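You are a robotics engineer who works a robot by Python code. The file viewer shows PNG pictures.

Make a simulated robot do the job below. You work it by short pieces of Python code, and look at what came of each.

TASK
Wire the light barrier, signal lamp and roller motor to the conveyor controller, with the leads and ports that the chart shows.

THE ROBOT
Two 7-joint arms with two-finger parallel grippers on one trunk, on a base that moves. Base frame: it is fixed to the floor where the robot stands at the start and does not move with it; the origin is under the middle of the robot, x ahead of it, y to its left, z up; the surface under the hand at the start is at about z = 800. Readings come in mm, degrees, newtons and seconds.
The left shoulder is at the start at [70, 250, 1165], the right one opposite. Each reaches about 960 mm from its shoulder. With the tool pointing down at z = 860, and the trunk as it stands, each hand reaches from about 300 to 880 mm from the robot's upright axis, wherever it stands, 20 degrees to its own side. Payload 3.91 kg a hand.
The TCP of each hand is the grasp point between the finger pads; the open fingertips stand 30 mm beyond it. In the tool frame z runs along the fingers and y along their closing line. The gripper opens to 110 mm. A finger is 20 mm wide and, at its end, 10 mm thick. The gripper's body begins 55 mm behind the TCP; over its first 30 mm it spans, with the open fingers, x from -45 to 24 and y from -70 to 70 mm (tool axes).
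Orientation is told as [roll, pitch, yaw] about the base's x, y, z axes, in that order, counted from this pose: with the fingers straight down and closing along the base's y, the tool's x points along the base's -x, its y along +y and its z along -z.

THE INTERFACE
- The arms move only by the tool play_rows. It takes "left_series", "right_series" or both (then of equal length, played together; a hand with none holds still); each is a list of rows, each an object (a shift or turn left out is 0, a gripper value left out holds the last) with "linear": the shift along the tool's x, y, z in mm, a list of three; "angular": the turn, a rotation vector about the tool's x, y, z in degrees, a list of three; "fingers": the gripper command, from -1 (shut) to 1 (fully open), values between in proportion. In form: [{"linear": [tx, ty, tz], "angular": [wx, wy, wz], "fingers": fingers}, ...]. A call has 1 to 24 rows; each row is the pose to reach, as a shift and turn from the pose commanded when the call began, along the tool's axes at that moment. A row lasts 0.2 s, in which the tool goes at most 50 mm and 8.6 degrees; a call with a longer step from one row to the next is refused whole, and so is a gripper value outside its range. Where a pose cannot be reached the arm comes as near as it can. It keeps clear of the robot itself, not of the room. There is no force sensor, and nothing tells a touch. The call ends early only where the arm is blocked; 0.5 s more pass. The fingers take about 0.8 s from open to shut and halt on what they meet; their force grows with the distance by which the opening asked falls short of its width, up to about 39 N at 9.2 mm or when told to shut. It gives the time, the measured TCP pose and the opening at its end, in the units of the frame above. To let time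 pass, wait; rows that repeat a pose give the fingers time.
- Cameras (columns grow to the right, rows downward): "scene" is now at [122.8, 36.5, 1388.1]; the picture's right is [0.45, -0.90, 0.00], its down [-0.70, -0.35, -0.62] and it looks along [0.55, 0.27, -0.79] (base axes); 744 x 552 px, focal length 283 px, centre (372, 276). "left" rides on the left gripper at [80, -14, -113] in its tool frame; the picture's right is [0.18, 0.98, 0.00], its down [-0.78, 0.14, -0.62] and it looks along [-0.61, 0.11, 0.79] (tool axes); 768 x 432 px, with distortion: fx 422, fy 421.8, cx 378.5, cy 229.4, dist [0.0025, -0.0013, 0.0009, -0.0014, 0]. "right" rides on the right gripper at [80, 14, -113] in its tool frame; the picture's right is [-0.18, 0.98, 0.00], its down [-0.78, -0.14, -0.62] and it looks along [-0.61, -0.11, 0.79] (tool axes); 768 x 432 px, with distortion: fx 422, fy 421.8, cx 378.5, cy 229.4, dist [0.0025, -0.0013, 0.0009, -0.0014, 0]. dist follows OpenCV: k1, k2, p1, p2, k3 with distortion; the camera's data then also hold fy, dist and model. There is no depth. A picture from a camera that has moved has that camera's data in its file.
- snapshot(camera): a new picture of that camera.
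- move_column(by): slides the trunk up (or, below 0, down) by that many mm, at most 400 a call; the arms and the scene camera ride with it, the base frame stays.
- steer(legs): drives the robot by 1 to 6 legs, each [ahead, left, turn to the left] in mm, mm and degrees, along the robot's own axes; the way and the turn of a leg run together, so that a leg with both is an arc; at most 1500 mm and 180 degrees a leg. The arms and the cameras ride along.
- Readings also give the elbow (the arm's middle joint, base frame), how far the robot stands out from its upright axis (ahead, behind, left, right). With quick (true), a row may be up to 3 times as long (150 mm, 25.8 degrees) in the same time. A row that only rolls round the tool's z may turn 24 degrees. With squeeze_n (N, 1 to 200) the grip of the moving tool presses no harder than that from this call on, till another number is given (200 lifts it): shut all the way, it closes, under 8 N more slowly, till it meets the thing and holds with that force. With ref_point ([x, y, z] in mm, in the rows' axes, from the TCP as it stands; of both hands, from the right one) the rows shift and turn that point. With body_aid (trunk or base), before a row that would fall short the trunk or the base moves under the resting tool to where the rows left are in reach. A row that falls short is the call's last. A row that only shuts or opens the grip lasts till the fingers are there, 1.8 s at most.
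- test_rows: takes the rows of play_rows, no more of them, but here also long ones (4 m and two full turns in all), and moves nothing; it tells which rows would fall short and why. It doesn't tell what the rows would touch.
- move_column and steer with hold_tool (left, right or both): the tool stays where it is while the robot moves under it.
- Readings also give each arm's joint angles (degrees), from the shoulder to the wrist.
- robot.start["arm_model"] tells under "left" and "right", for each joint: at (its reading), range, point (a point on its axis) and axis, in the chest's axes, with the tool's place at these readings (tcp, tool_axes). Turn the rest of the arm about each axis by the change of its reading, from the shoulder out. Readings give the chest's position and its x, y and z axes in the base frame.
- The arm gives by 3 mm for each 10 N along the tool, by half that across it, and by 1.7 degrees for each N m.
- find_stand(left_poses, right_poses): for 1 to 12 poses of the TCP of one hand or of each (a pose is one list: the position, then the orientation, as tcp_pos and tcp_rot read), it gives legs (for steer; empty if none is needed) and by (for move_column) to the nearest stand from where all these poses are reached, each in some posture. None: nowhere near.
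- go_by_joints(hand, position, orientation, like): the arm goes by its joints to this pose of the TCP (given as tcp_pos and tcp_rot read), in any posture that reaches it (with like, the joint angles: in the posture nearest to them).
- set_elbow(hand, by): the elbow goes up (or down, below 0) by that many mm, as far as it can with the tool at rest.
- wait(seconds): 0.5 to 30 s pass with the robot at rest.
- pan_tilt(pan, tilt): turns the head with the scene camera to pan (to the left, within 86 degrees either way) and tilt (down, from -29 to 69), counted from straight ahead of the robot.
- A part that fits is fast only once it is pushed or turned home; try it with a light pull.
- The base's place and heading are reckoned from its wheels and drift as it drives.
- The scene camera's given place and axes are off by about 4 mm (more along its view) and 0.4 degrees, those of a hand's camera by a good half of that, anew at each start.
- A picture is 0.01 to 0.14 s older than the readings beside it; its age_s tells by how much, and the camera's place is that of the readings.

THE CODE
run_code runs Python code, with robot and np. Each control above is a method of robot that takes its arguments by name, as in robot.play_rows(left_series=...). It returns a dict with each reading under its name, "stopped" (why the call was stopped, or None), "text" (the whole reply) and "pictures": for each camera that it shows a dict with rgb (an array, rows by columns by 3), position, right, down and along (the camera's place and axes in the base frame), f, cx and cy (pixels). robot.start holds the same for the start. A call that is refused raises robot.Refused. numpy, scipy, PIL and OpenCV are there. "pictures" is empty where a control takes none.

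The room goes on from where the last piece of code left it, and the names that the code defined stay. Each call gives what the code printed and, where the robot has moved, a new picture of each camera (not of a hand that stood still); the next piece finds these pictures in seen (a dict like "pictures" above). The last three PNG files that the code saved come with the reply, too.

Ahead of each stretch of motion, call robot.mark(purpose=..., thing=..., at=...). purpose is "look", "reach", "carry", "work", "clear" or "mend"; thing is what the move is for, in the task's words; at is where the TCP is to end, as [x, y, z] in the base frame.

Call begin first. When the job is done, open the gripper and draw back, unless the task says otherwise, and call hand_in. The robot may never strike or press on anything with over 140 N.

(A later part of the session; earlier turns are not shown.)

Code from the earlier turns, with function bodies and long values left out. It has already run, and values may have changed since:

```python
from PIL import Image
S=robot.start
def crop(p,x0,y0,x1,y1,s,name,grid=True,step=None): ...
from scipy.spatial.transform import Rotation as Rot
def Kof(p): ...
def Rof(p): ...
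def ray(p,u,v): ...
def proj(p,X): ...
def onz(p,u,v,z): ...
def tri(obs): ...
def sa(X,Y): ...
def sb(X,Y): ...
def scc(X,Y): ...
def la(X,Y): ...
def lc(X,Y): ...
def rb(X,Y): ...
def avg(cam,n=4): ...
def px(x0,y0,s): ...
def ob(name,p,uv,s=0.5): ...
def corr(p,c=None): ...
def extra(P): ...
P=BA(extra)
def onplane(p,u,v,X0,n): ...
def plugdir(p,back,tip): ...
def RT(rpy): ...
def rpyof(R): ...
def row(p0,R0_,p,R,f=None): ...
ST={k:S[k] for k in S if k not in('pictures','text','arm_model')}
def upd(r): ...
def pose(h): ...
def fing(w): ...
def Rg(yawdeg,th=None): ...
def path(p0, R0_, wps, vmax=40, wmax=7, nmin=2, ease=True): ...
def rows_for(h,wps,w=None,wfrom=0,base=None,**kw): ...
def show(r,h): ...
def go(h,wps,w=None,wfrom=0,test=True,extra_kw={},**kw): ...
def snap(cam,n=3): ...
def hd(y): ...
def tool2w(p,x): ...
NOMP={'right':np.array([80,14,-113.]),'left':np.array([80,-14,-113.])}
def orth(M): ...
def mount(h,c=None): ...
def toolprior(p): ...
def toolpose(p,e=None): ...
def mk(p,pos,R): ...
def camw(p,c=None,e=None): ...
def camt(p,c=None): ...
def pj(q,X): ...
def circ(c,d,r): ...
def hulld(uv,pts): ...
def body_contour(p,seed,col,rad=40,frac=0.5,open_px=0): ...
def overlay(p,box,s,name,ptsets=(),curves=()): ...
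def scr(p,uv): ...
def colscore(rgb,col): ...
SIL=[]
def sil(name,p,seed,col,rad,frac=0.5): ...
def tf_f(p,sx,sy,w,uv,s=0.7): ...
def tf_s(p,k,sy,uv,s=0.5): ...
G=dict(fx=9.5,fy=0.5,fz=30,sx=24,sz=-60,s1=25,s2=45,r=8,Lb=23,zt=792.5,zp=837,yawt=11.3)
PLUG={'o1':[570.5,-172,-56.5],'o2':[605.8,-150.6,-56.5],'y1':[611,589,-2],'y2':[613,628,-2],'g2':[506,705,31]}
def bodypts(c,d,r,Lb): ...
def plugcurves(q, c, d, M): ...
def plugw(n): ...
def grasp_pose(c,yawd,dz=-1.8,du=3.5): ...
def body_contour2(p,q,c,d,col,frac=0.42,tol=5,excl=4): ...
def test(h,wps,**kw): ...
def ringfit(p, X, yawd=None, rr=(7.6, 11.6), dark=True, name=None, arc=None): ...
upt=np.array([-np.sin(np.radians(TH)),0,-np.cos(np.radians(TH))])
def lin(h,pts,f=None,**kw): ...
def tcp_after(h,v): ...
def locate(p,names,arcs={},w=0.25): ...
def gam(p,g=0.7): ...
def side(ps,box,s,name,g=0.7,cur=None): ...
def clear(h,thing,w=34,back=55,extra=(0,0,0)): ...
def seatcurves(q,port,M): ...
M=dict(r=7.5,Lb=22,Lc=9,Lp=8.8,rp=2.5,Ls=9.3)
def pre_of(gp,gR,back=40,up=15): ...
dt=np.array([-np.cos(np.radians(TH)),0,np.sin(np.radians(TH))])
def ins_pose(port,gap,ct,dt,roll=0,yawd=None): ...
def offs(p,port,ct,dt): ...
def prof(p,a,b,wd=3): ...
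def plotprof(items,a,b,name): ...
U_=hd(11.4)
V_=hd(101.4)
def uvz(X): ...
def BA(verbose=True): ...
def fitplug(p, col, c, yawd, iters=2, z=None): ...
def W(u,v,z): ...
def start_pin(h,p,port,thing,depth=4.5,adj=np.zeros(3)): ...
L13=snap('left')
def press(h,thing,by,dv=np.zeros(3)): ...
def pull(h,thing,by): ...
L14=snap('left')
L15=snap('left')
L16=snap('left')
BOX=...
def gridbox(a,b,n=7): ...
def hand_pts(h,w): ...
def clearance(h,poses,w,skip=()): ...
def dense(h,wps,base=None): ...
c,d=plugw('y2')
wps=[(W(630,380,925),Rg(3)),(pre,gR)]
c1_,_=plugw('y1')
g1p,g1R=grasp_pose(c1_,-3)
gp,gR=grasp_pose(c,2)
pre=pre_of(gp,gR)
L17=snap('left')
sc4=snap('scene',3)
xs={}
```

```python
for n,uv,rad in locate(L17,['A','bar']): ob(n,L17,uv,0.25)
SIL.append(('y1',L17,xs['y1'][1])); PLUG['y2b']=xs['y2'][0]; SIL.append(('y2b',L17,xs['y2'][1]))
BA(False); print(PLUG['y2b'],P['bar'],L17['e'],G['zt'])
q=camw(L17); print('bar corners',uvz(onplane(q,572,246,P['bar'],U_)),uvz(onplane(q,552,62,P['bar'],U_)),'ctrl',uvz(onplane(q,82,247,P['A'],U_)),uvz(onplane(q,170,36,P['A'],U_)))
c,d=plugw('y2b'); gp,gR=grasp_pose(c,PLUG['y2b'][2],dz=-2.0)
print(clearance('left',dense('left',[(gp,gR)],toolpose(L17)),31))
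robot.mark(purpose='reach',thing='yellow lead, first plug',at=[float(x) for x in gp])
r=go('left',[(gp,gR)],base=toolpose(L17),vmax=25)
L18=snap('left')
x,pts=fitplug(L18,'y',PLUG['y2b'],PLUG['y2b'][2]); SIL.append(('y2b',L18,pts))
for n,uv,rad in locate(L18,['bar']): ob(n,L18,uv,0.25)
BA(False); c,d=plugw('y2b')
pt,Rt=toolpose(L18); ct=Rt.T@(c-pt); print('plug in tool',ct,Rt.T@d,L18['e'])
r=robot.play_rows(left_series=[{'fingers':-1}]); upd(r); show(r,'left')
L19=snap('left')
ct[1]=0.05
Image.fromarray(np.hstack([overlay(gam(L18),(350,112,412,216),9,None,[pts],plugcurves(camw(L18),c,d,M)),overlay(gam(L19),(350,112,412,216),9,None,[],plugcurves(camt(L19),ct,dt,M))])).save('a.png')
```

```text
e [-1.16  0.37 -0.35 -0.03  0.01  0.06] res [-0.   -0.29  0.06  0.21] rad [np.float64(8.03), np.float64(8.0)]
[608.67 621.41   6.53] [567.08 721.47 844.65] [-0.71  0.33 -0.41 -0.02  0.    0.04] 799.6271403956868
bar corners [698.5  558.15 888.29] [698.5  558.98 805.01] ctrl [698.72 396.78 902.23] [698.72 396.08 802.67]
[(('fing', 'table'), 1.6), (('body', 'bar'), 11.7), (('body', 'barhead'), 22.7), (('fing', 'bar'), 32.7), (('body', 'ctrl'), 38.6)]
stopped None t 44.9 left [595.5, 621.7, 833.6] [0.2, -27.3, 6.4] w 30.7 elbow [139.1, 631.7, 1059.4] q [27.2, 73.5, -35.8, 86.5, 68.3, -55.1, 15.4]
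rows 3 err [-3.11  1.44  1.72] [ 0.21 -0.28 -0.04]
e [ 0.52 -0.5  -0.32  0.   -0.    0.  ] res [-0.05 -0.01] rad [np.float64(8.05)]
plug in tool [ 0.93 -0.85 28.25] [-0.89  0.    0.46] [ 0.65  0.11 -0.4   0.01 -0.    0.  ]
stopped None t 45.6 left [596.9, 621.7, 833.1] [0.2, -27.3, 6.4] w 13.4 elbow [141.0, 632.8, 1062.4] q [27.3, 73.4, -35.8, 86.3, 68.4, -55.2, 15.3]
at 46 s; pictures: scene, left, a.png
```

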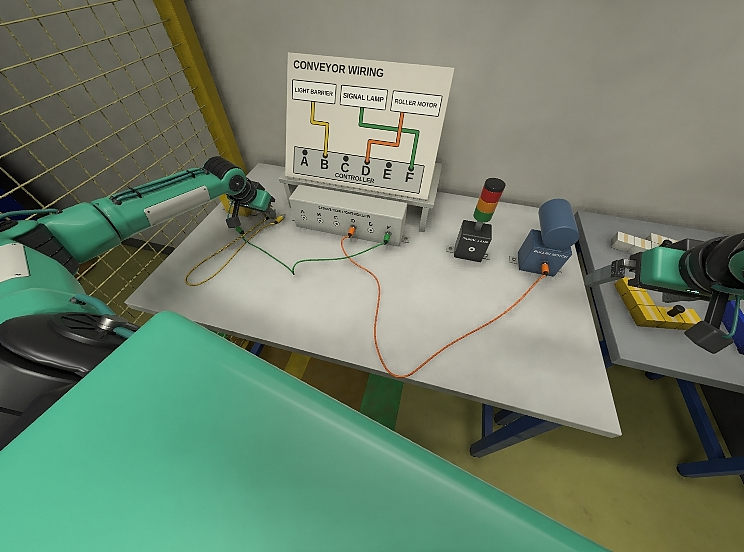

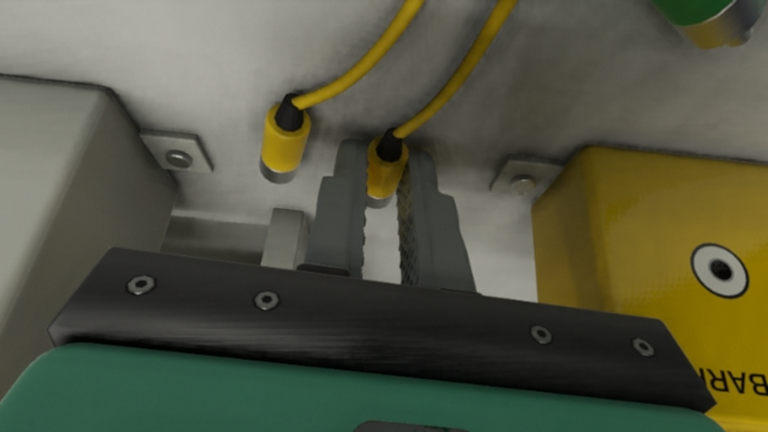

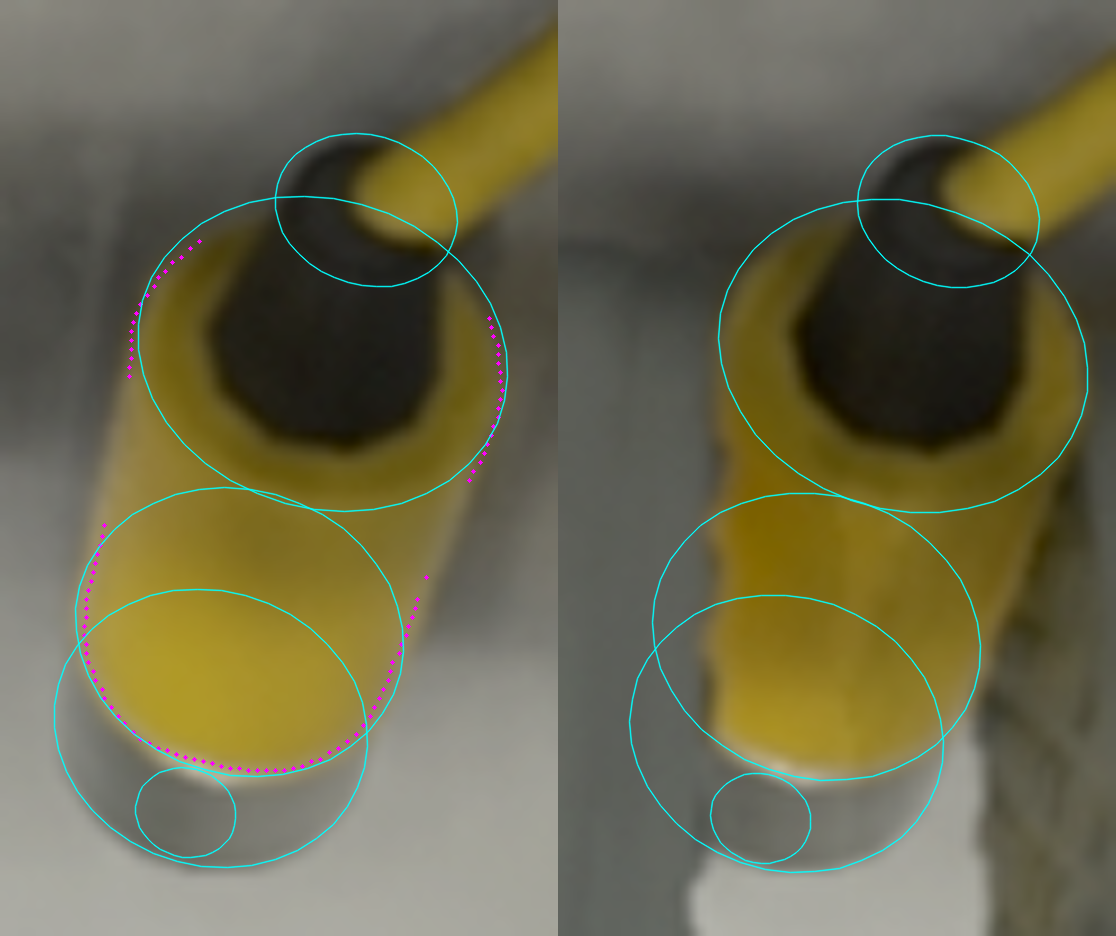

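```python
ct=np.array([0.9,0.1,28.2]); YT=G['yawt']
ep,eR=ins_pose(P['bar'],25,ct,dt); print(uvz(ep))
wps=[(W(680,493,880),Rg(7)),(W(645,530,922),Rg(9)),(W(625,596,905),Rg(11)),(ep,eR)]
print(clearance('left',dense('left',wps),14), clearance('left',[(ep+hd(YT)*34,eR)],31))
robot.mark(purpose='carry',thing='yellow lead to the light barrier',at=[float(x) for x in ep])
r=go('left',wps,vmax=28)
L20=snap('left'); sc5=snap('scene',3)
overlay(gam(L20),(330,100,440,260),7,'a.png',[pj(camw(L20),P['bar'])],plugcurves(camt(L20),ct,dt,M))
crop(sc5,170,180,330,300,7,'b.png')
```

```text
[632.19 594.8  870.42]
[(('fing', 'table'), 9.5), (('body', 'bar'), 12.7), (('body', 'barhead'), 25.7), (('fing', 'bar'), 32.8), (('body', 'ctrl'), 39.7)] [(('fing', 'bar'), 9.2), (('body', 'barhead'), 22.7), (('fing', 'barhead'), 31.0), (('fing', 'table'), 40.1), (('body', 'bar'), 52.0)]
stopped None t 48.3 left [499.7, 706.4, 868.7] [0.6, -26.8, 11.4] w 13.2 elbow [78.9, 650.1, 1193.7] q [18.0, 95.1, -42.4, 90.8, 88.3, -39.3, 12.7]
rows 11 err [-2.45 -1.63 -1.72] [0.48 0.3  0.19]
at 48 s; pictures: scene, left, a.png, b.png
```

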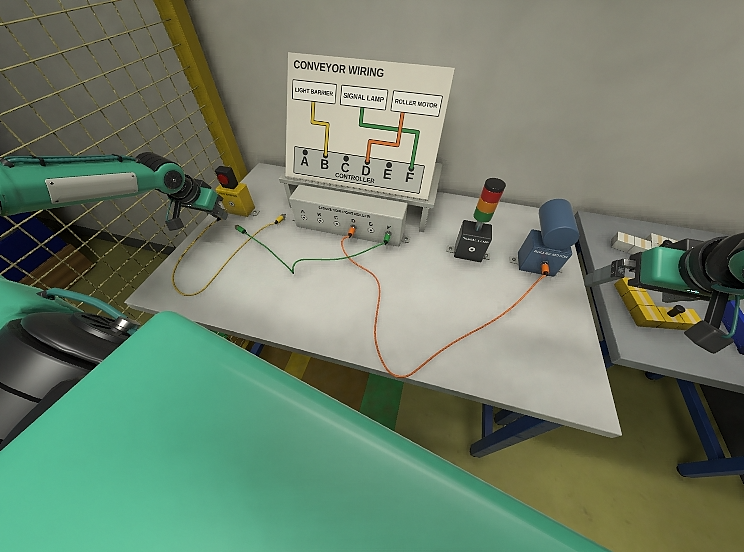

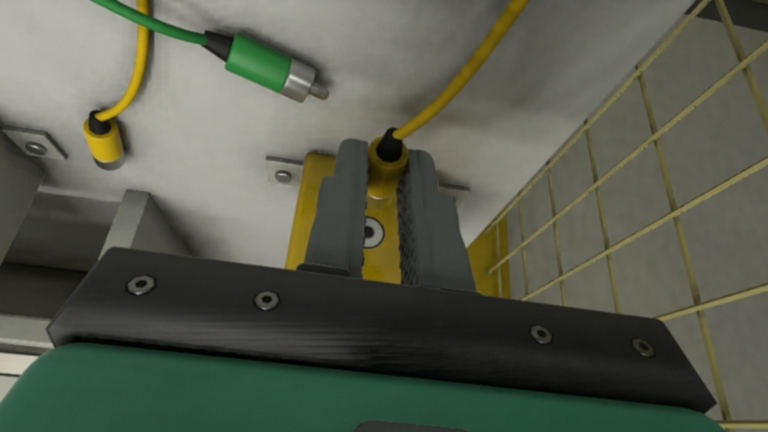

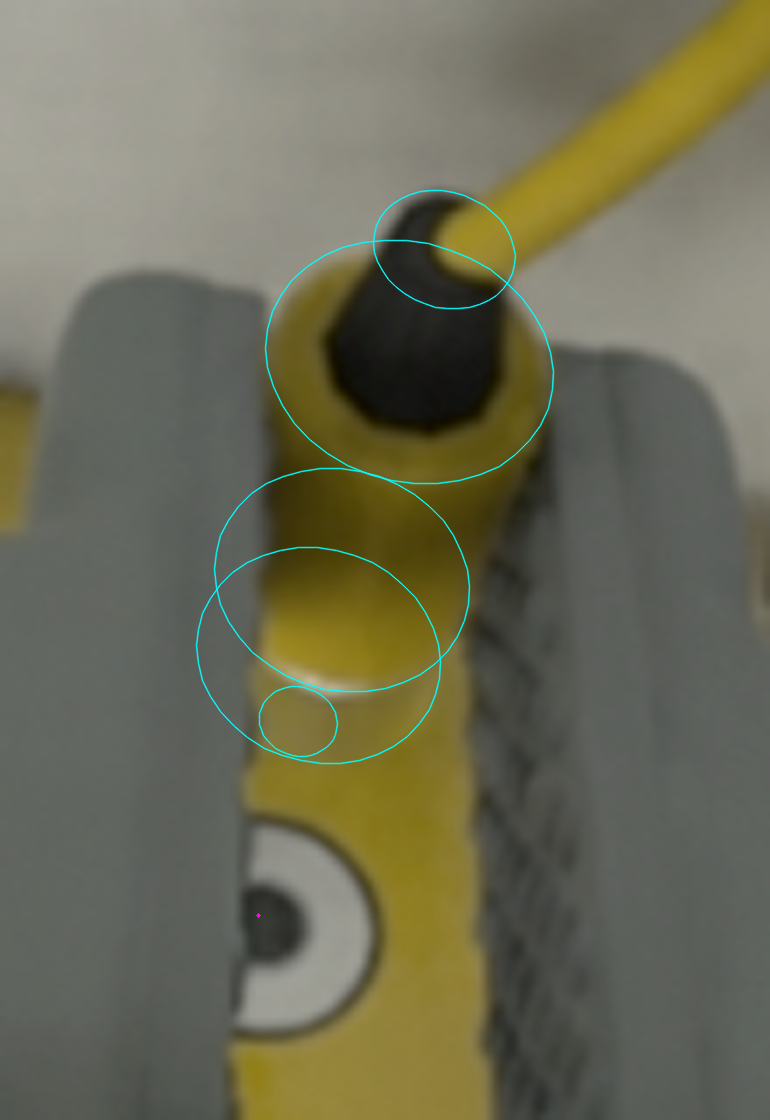

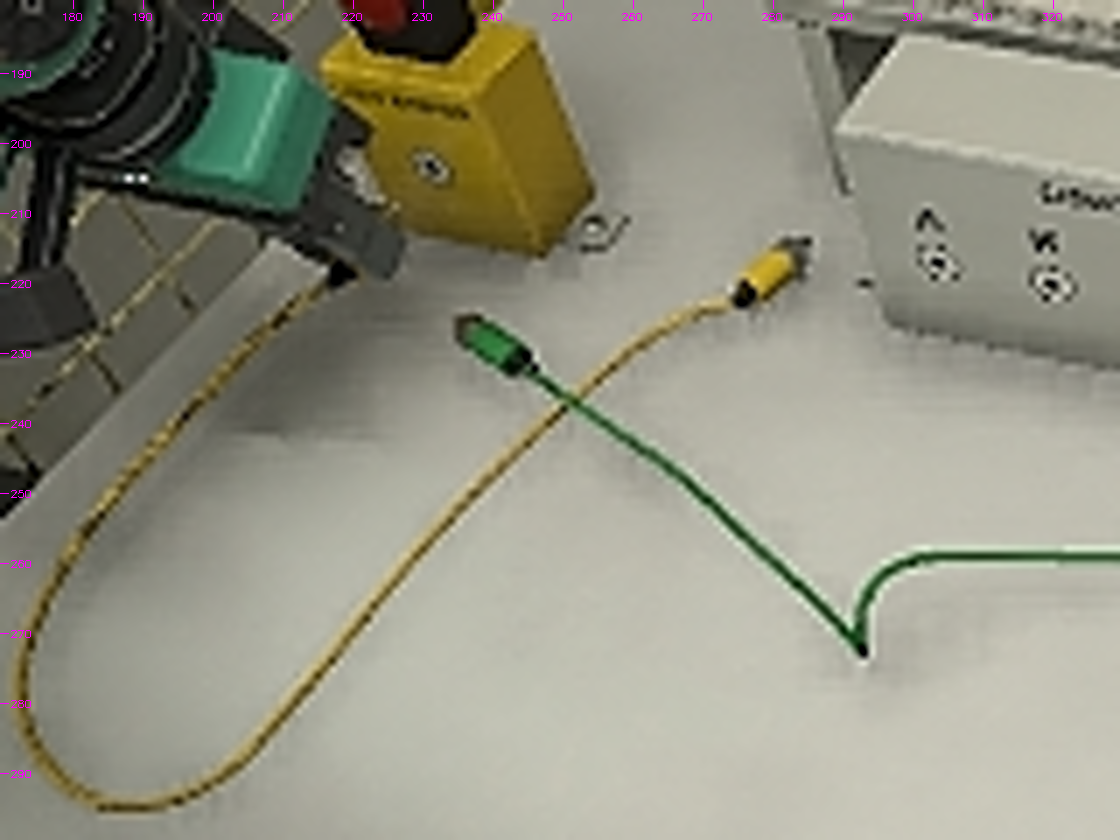

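```python
for n,uv,rad in locate(L20,['bar'],arcs={'bar':(85,275)}): ob(n,L20,uv,0.25)
x,pts=fitplug(L20,'y',PLUG['y1'],PLUG['y1'][2]); print('y1',x,PLUG['y1'])
BA(False); print(L20['e'],ringfit(L20,P['bar'],arc=(85,275))[:3],offs(L20,P['bar'],ct,dt))
q=camw(L20); a=onz(q,206,40,807);b=onz(q,328,94,807); g1y=np.degrees(np.arctan2((b-a)[1],(b-a)[0])); g1c=a+(b-a)*0.415
xg,pts=fitplug(L20,'g',g1c,g1y,iters=3); print('g1',xg,np.linalg.norm(b-a),g1y,g1c)
overlay(gam(L20,.8),(190,10,350,120),7,'b.png',[pts],plugcurves(q,np.array([*xg[:2],G['zt']+G['r']]),hd(xg[2]),M))
r=start_pin('left',L20,P['bar'],'yellow lead to the light barrier')
L21=snap('left'); print(offs(L21,P['bar'],ct,dt))
side([L20,L21,L13],(350,112,416,226),8,'a.png')
```

```text
e [-0.22 -0.3  -0.64  0.    0.01  0.  ] res [-0.02 -0.09] rad [np.float64(7.91)]
y1 [606.27 584.49  -3.99] [604.83 584.9   -3.58]
[-0.19 -0.21 -0.53  0.    0.01  0.  ] (array([366.73, 231.8 ]), np.float64(7.914219908002212), array([0.  , 0.02])) (np.float64(27.31503513592916), array([-0.86,  1.44, -1.68]))
g1 [517.77 655.25  79.61] 49.867092082025344 81.23368001862382 [518.13 655.94 807.  ]
gap,e 27.31503513592916 [-0.86  1.44 -1.68]
stopped None t 49.8 left [529.6, 713.8, 871.3] [0.4, -26.3, 11.4] w 13.2 elbow [94.2, 650.6, 1147.3] q [21.2, 88.5, -37.7, 85.1, 85.2, -47.3, 9.6]
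(np.float64(-2.721245159996677), array([0.45, 0.3 , 0.89]))
at 50 s; pictures: scene, left, b.png, a.png
```

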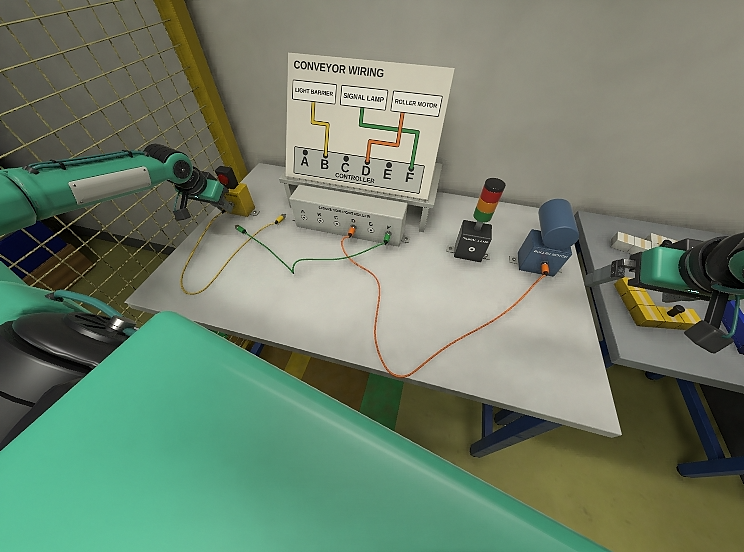

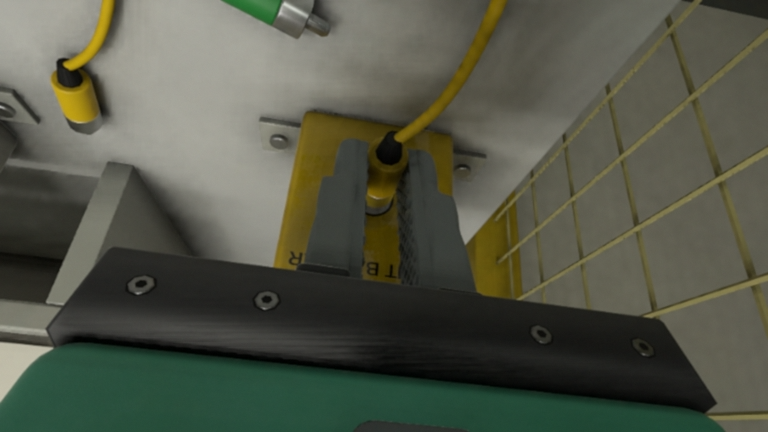

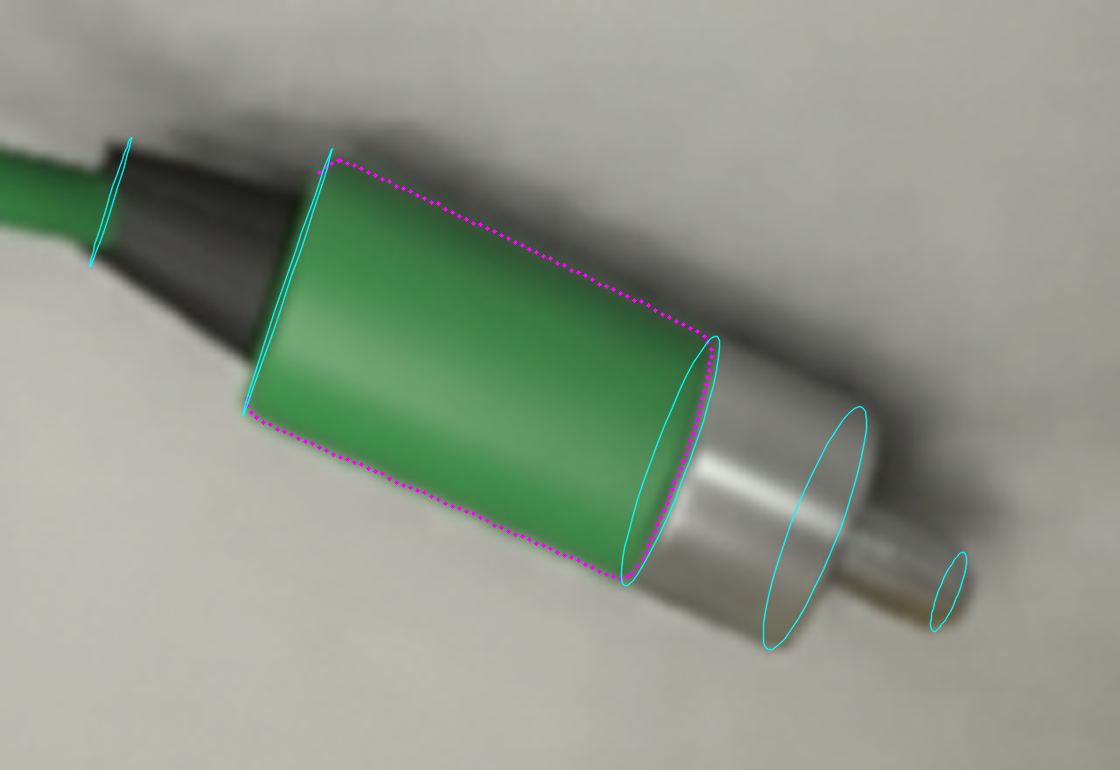

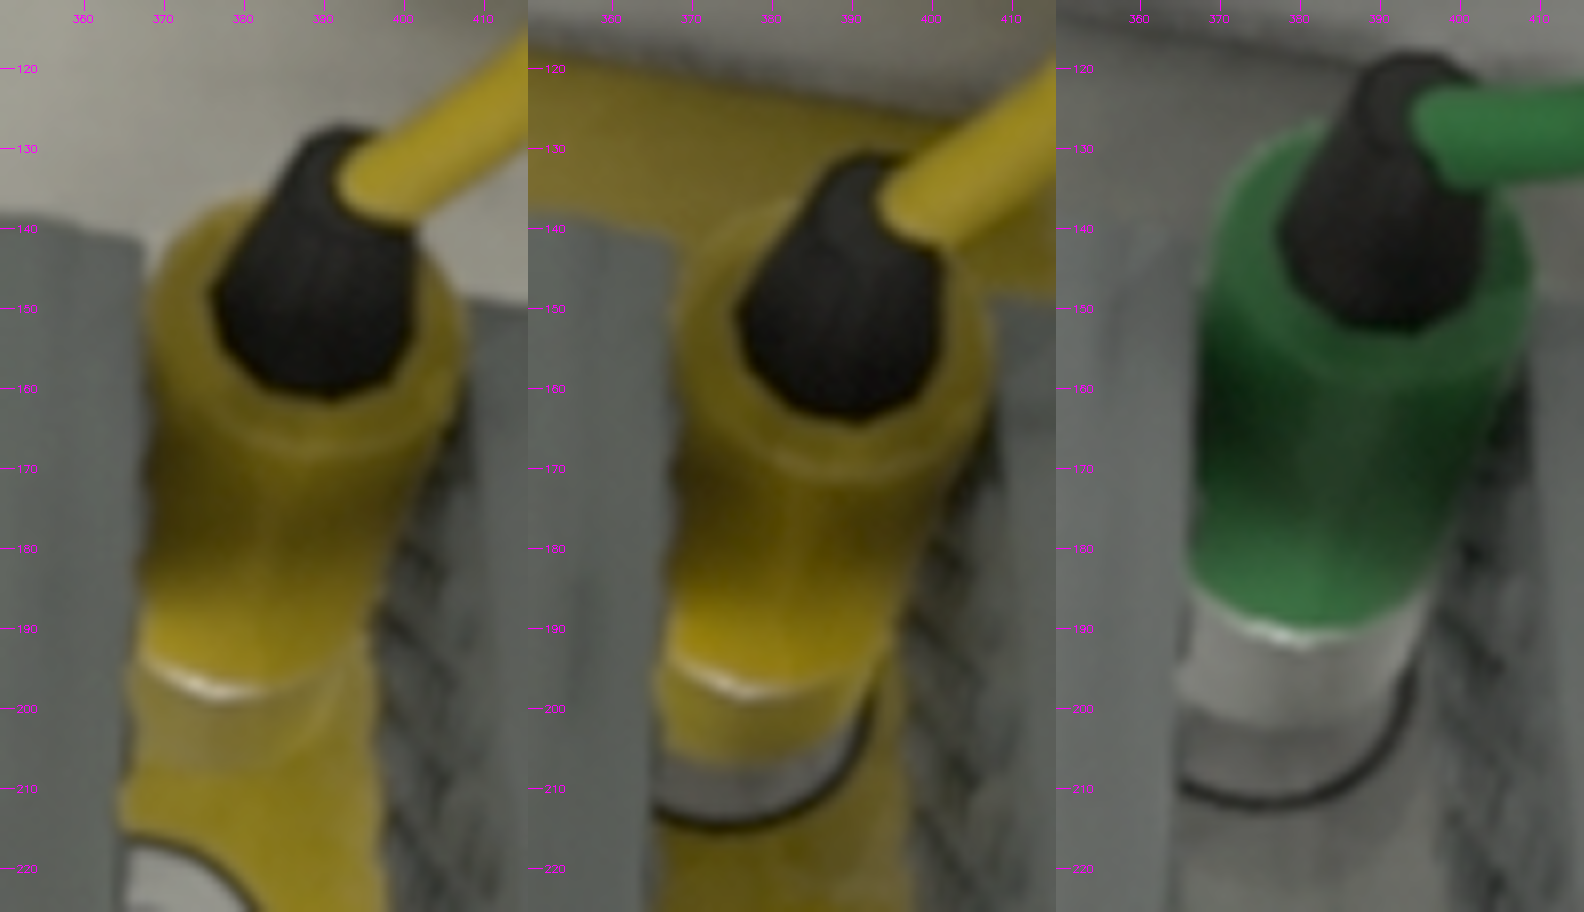

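```python
r=press('left','press the yellow plug into the light barrier',13,dv=-upt*0.9)
L22=snap('left'); print(offs(L22,P['bar'],ct,dt))
side([L21,L22,L14],(350,112,416,226),8,'a.png')
plotprof([('L19',L19),('L21',L21),('L22',L22),('L14',L14)],(380.5,180),(374.5,220),'b.png')
```

```text
stopped None t 50.9 left [536.2, 715.2, 870.6] [0.4, -25.4, 11.3] w 13.2 elbow [100.7, 646.7, 1134.4] q [23.0, 85.7, -36.7, 82.9, 83.6, -50.9, 8.5]
(np.float64(-9.051790368265536), array([ 0.01, -0.06,  0.02]))
at 51 s; pictures: scene, left, a.png, b.png
```

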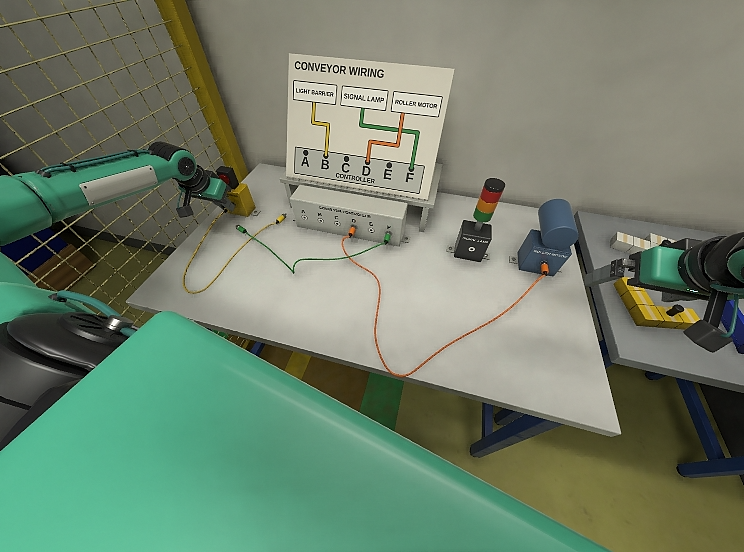

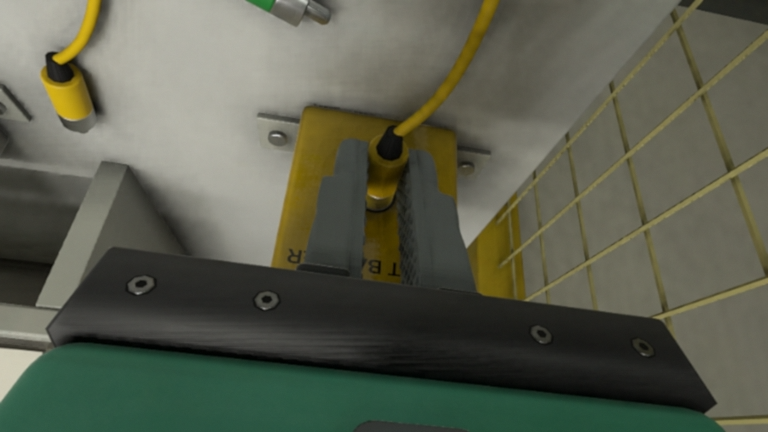

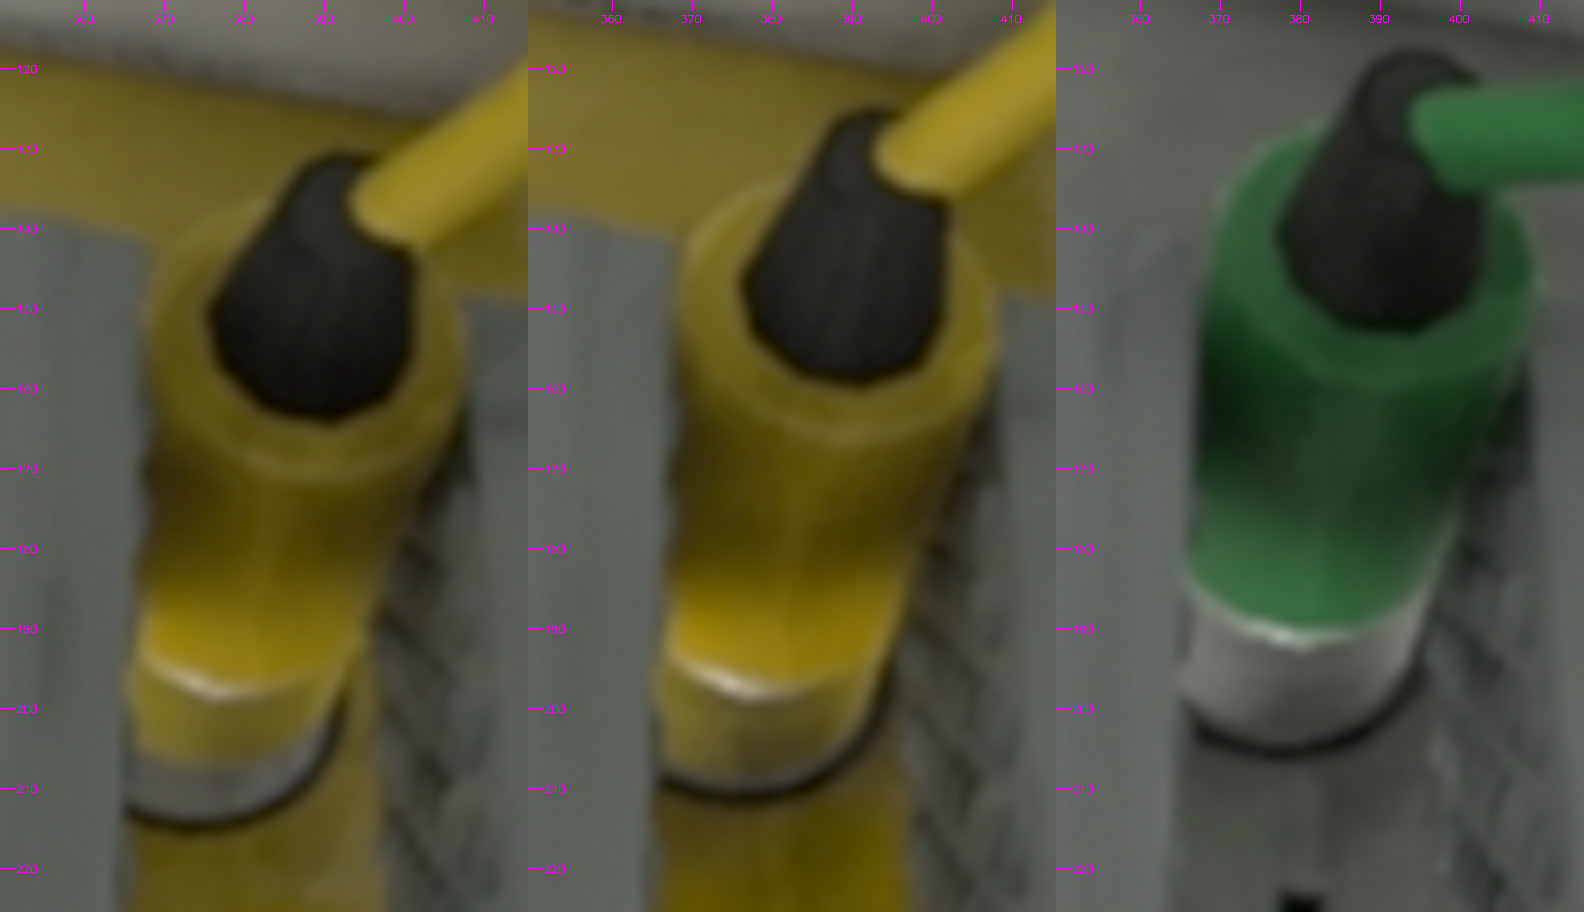

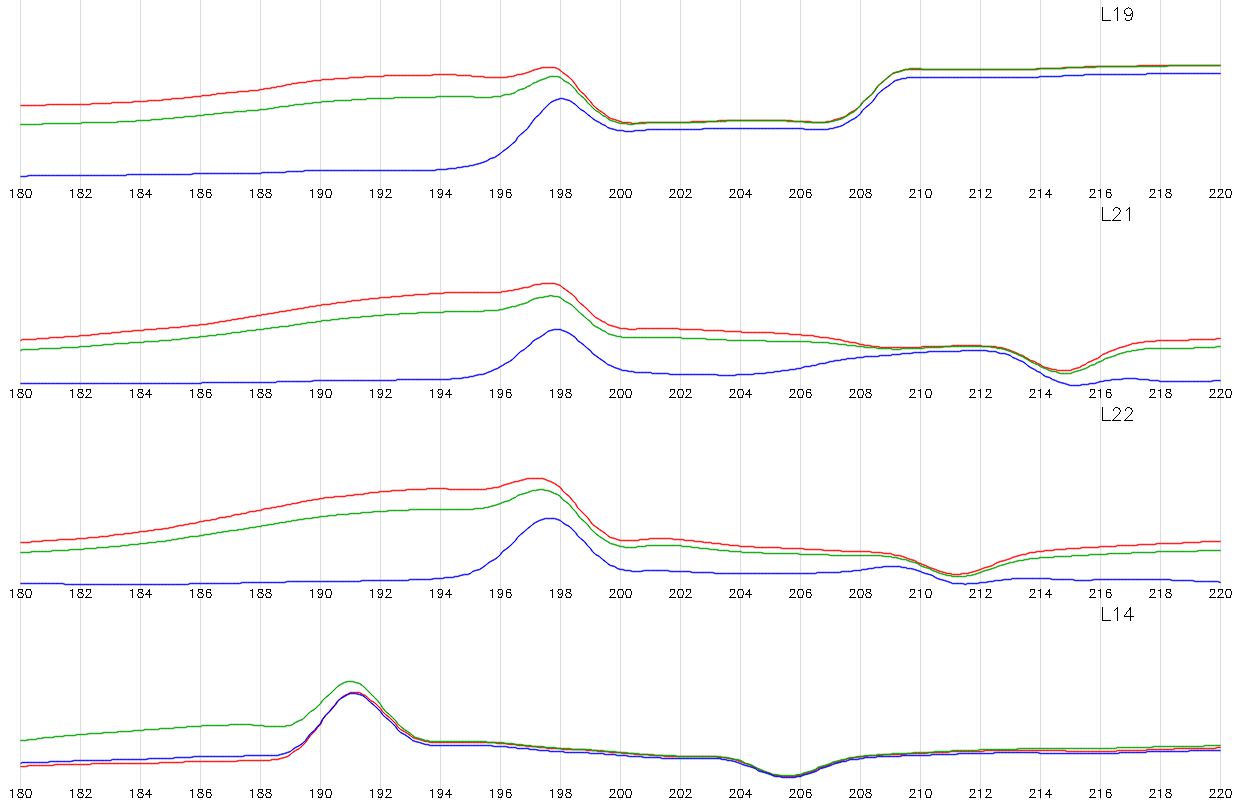

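```python
def flush(p,a,b):
    y,v=prof(p,a,b,2); g=v[:,1]; bl=v[:,2]
    m=(y>188)&(y<201); i=np.where(m)[0][bl[m].argmax()]
    m2=(y>y[i]+9)&(y<y[i]+24); j=np.where(m2)[0][g[m2].argmin()]
    return round(y[i],1),round(y[j],1),round(y[j]-y[i],1)
r=pull('left','light pull on the yellow plug in the light barrier',10.8)
L23=snap('left'); print(offs(L23,P['bar'],ct,dt))
f0=flush(L22,(380.5,180),(374.5,220)); f1=flush(L23,(380.5,180),(374.5,220)); print(f0,f1,flush(L15,(380.5,180),(374.5,220)))
side([L22,L23],(350,112,416,226),8,'a.png')
if abs(f1[2]-f0[2])<0.6:
    r=clear('left','yellow plug in the light barrier',w=32); L24=snap('left'); crop(L24,330,30,470,170,6,'b.png')
```

```text
stopped None t 52.1 left [536.2, 715.3, 870.5] [0.2, -26.6, 11.5] w 13.4 elbow [95.9, 649.3, 1142.7] q [21.4, 87.8, -37.4, 84.4, 84.8, -47.4, 9.5]
(np.float64(-9.086553640303105), array([0.  , 0.29, 0.01]))
(np.float64(197.7), np.float64(211.3), np.float64(13.6)) (np.float64(197.4), np.float64(211.1), np.float64(13.7)) (np.float64(191.1), np.float64(205.7), np.float64(14.6))
stopped None t 53.6 left [510.4, 710.8, 920.5] [0.2, -26.6, 11.6] w 32.0 elbow [73.3, 649.8, 1204.0] q [20.8, 96.6, -38.6, 90.5, 91.2, -46.0, 10.5]
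at 54 s; pictures: scene, left, a.png, b.png
```

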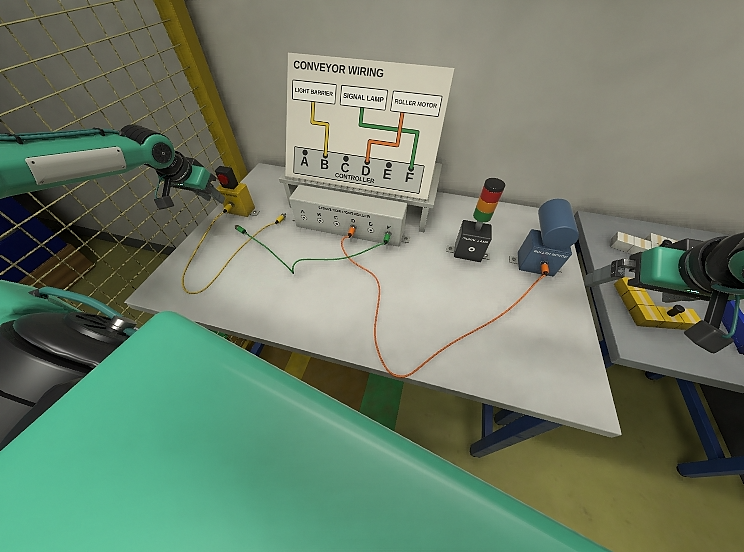

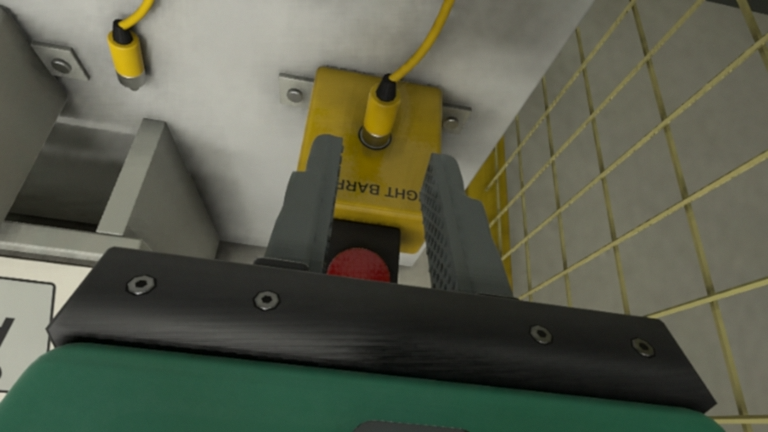

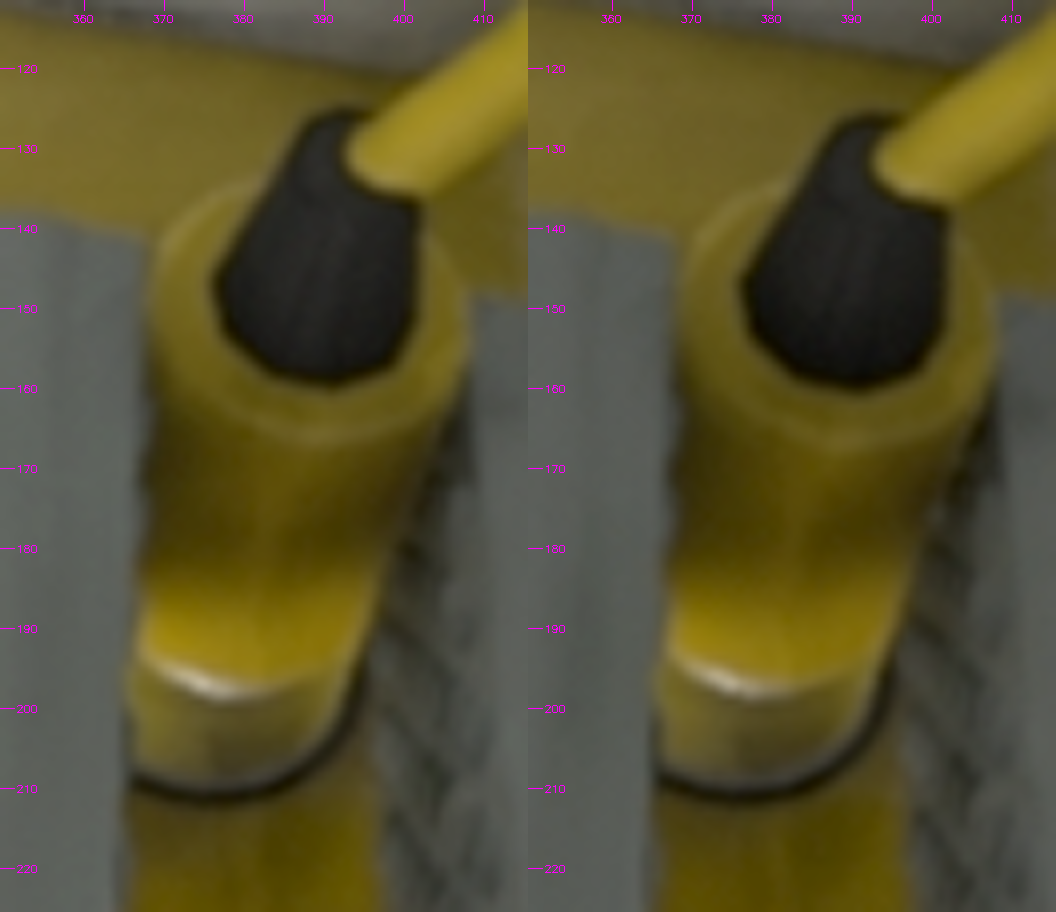

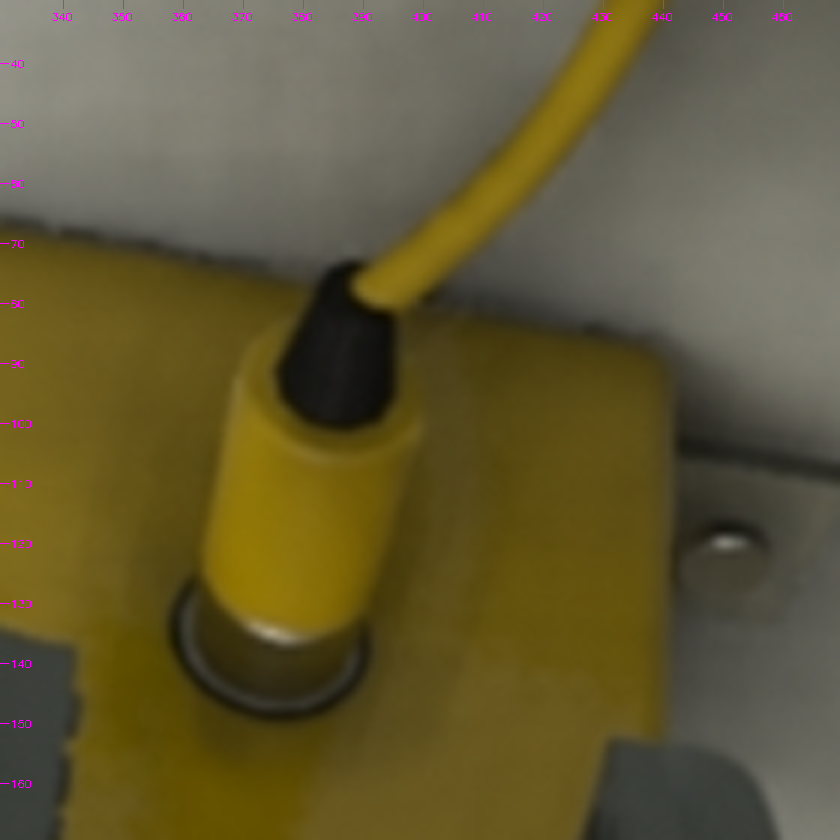

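```python
AM=S['arm_model']['left']; CP=np.array(S['chest position']); CA=np.array(S['chest axes']).T
def fk(qd):
    R=np.eye(3);t=np.zeros(3);ax=[];pp=[]
    for i in range(7):
        a=R@np.array(AM['axis'][i]);a/=np.linalg.norm(a);p=R@np.array(AM['point'][i])+t;ax.append(a);pp.append(p)
        Ri=Rot.from_rotvec(a*np.radians(qd[i]-AM['at'][i])).as_matrix();R=Ri@R;t=Ri@(t-p)+p
    tcp=R@np.array(AM['tcp'])+t; J=np.array([np.r_[np.cross(a,tcp-p),a*300] for a,p in zip(ax,pp)]).T
    return tcp+CP+[3.5,2.5,-4],orth(R@np.array(AM['tool_axes']).T),pp[3]+CP,J
def track(qd,poses):
    qd=np.array(qd,float);zs=[]
    for p,R in poses:
        for it in range(3):
            a,b,el,J=fk(qd); e=np.r_[p-a,Rot.from_matrix(R@b.T).as_rotvec()*300]; qd+=np.degrees(np.linalg.pinv(J)@e)
        zs.append(el[2])
    return qd,fk(qd)[2],min(zs)
q0=[19.1,91.9,-45.3,94.9,66.9,-43.0,48.7]; b0=fk(q0)[:2]; print(b0[0])
epF,eRF=ins_pose(P['F'],25,np.array([4.05,0.2,28.5]),dt)
print('replay to F',track(q0,dense('left',[(W(606,570,895),Rg(28)),(W(590,380,915),Rg(18)),(W(605,190,905),Rg(12)),(epF,eRF)],b0)),'real [43.1, 40.6, -49.5, 112.7, 35.3, -94.7, 61.9] z 945')
BOX['barplug']=([655,587,836],[699,604,853])
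c=np.array([xg[0],xg[1],G['zt']+G['r']]); gp,gR=grasp_pose(c,xg[2],dz=-2.0); pre=pre_of(gp,gR); print(uvz(pre))
w1=[(W(615,560,925),Rg(40)),(pre,gR)]
ep,eR=ins_pose(P['lamp'],25,np.array([2.5,0,27.5]),dt)
w2=[(W(612,490,895),Rg(70)),(W(580,280,920),Rg(40)),(W(595,20,915),Rg(16)),(ep,eR)]
print(clearance('left',dense('left',w1),32),clearance('left',dense('left',[(gp,gR)],(pre,gR)),32),clearance('left',dense('left',w2,(gp,gR)),14),sep='\n')
qa,el,mz=track(ST['left_joint angles'],dense('left',w1)+dense('left',[(gp,gR)],(pre,gR))); print(qa,el,mz)
print(track(qa,dense('left',w2,(gp,gR))))
print(test('left',w1+[(gp,gR)]+w2+[(ep+hd(YT)*45,eR)]))
```

```text
[495.93 694.34 835.28]
replay to F (array([ 43.65,  40.69, -50.21, 112.7 ,  35.69, -94.81,  62.26]), array([296.49, 498.61, 949.05]), np.float64(949.0518802689643)) real [43.1, 40.6, -49.5, 112.7, 35.3, -94.7, 61.9] z 945
[626.58 513.72 882.55]
[(('fing', 'bar'), 37.6), (('fing', 'barplug'), 39.8), (('fing', 'barhead'), 42.7), (('fing', 'table'), 52.3), (('body', 'barhead'), 64.1)]
[(('fing', 'table'), 1.6), (('fing', 'bar'), 36.0), (('body', 'bar'), 36.5), (('fing', 'barplug'), 47.2), (('body', 'barhead'), 49.8)]
[(('fing', 'table'), 9.7), (('fing', 'lamp'), 40.8), (('body', 'bar'), 43.9), (('fing', 'bar'), 45.8), (('fing', 'barplug'), 46.1)]
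[ 23.49  73.   -33.38  94.89  46.71 -85.36  96.52] [ 136.73  628.58 1056.37] 1056.3672104831232
(array([ 55.17,  12.04, -63.08,  92.06,  28.54, -99.44,  71.9 ]), array([400.33, 315.5 , 948.83]), np.float64(948.0631556227788))
every row is in reach
at 54 s; pictures: scene
```

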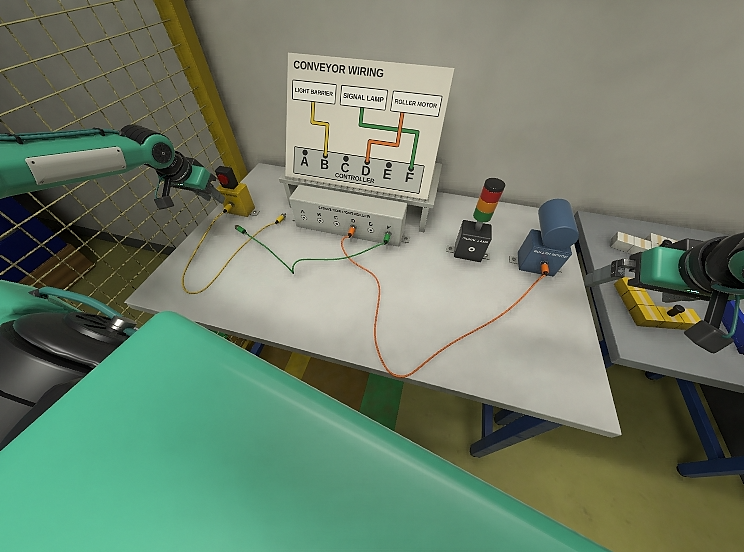

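```python
robot.mark(purpose='reach',thing='green lead, second plug',at=[float(x) for x in pre])
r=go('left',w1,wmax=7)
L25=snap('left')
xg2,pts=fitplug(L25,'g',xg,xg[2],iters=3); print(xg2,xg)
overlay(L25,(290,20,470,200),6,'a.png',[pts],plugcurves(camw(L25),np.array([*xg2[:2],G['zt']+G['r']]),hd(xg2[2]),M))
```

```text
stopped None t 56.5 left [511.4, 627.9, 883.2] [0.1, -27.0, 79.7] w 32.0 elbow [136.2, 635.4, 1073.3] q [25.7, 75.3, -31.0, 100.2, 49.3, -91.1, 97.3]
rows 10 err [-1.27  0.47  0.65] [0.02 0.09 0.13]
[516.76 656.85  79.97] [517.77 655.25  79.61]
at 57 s; pictures: scene, left, a.png
```

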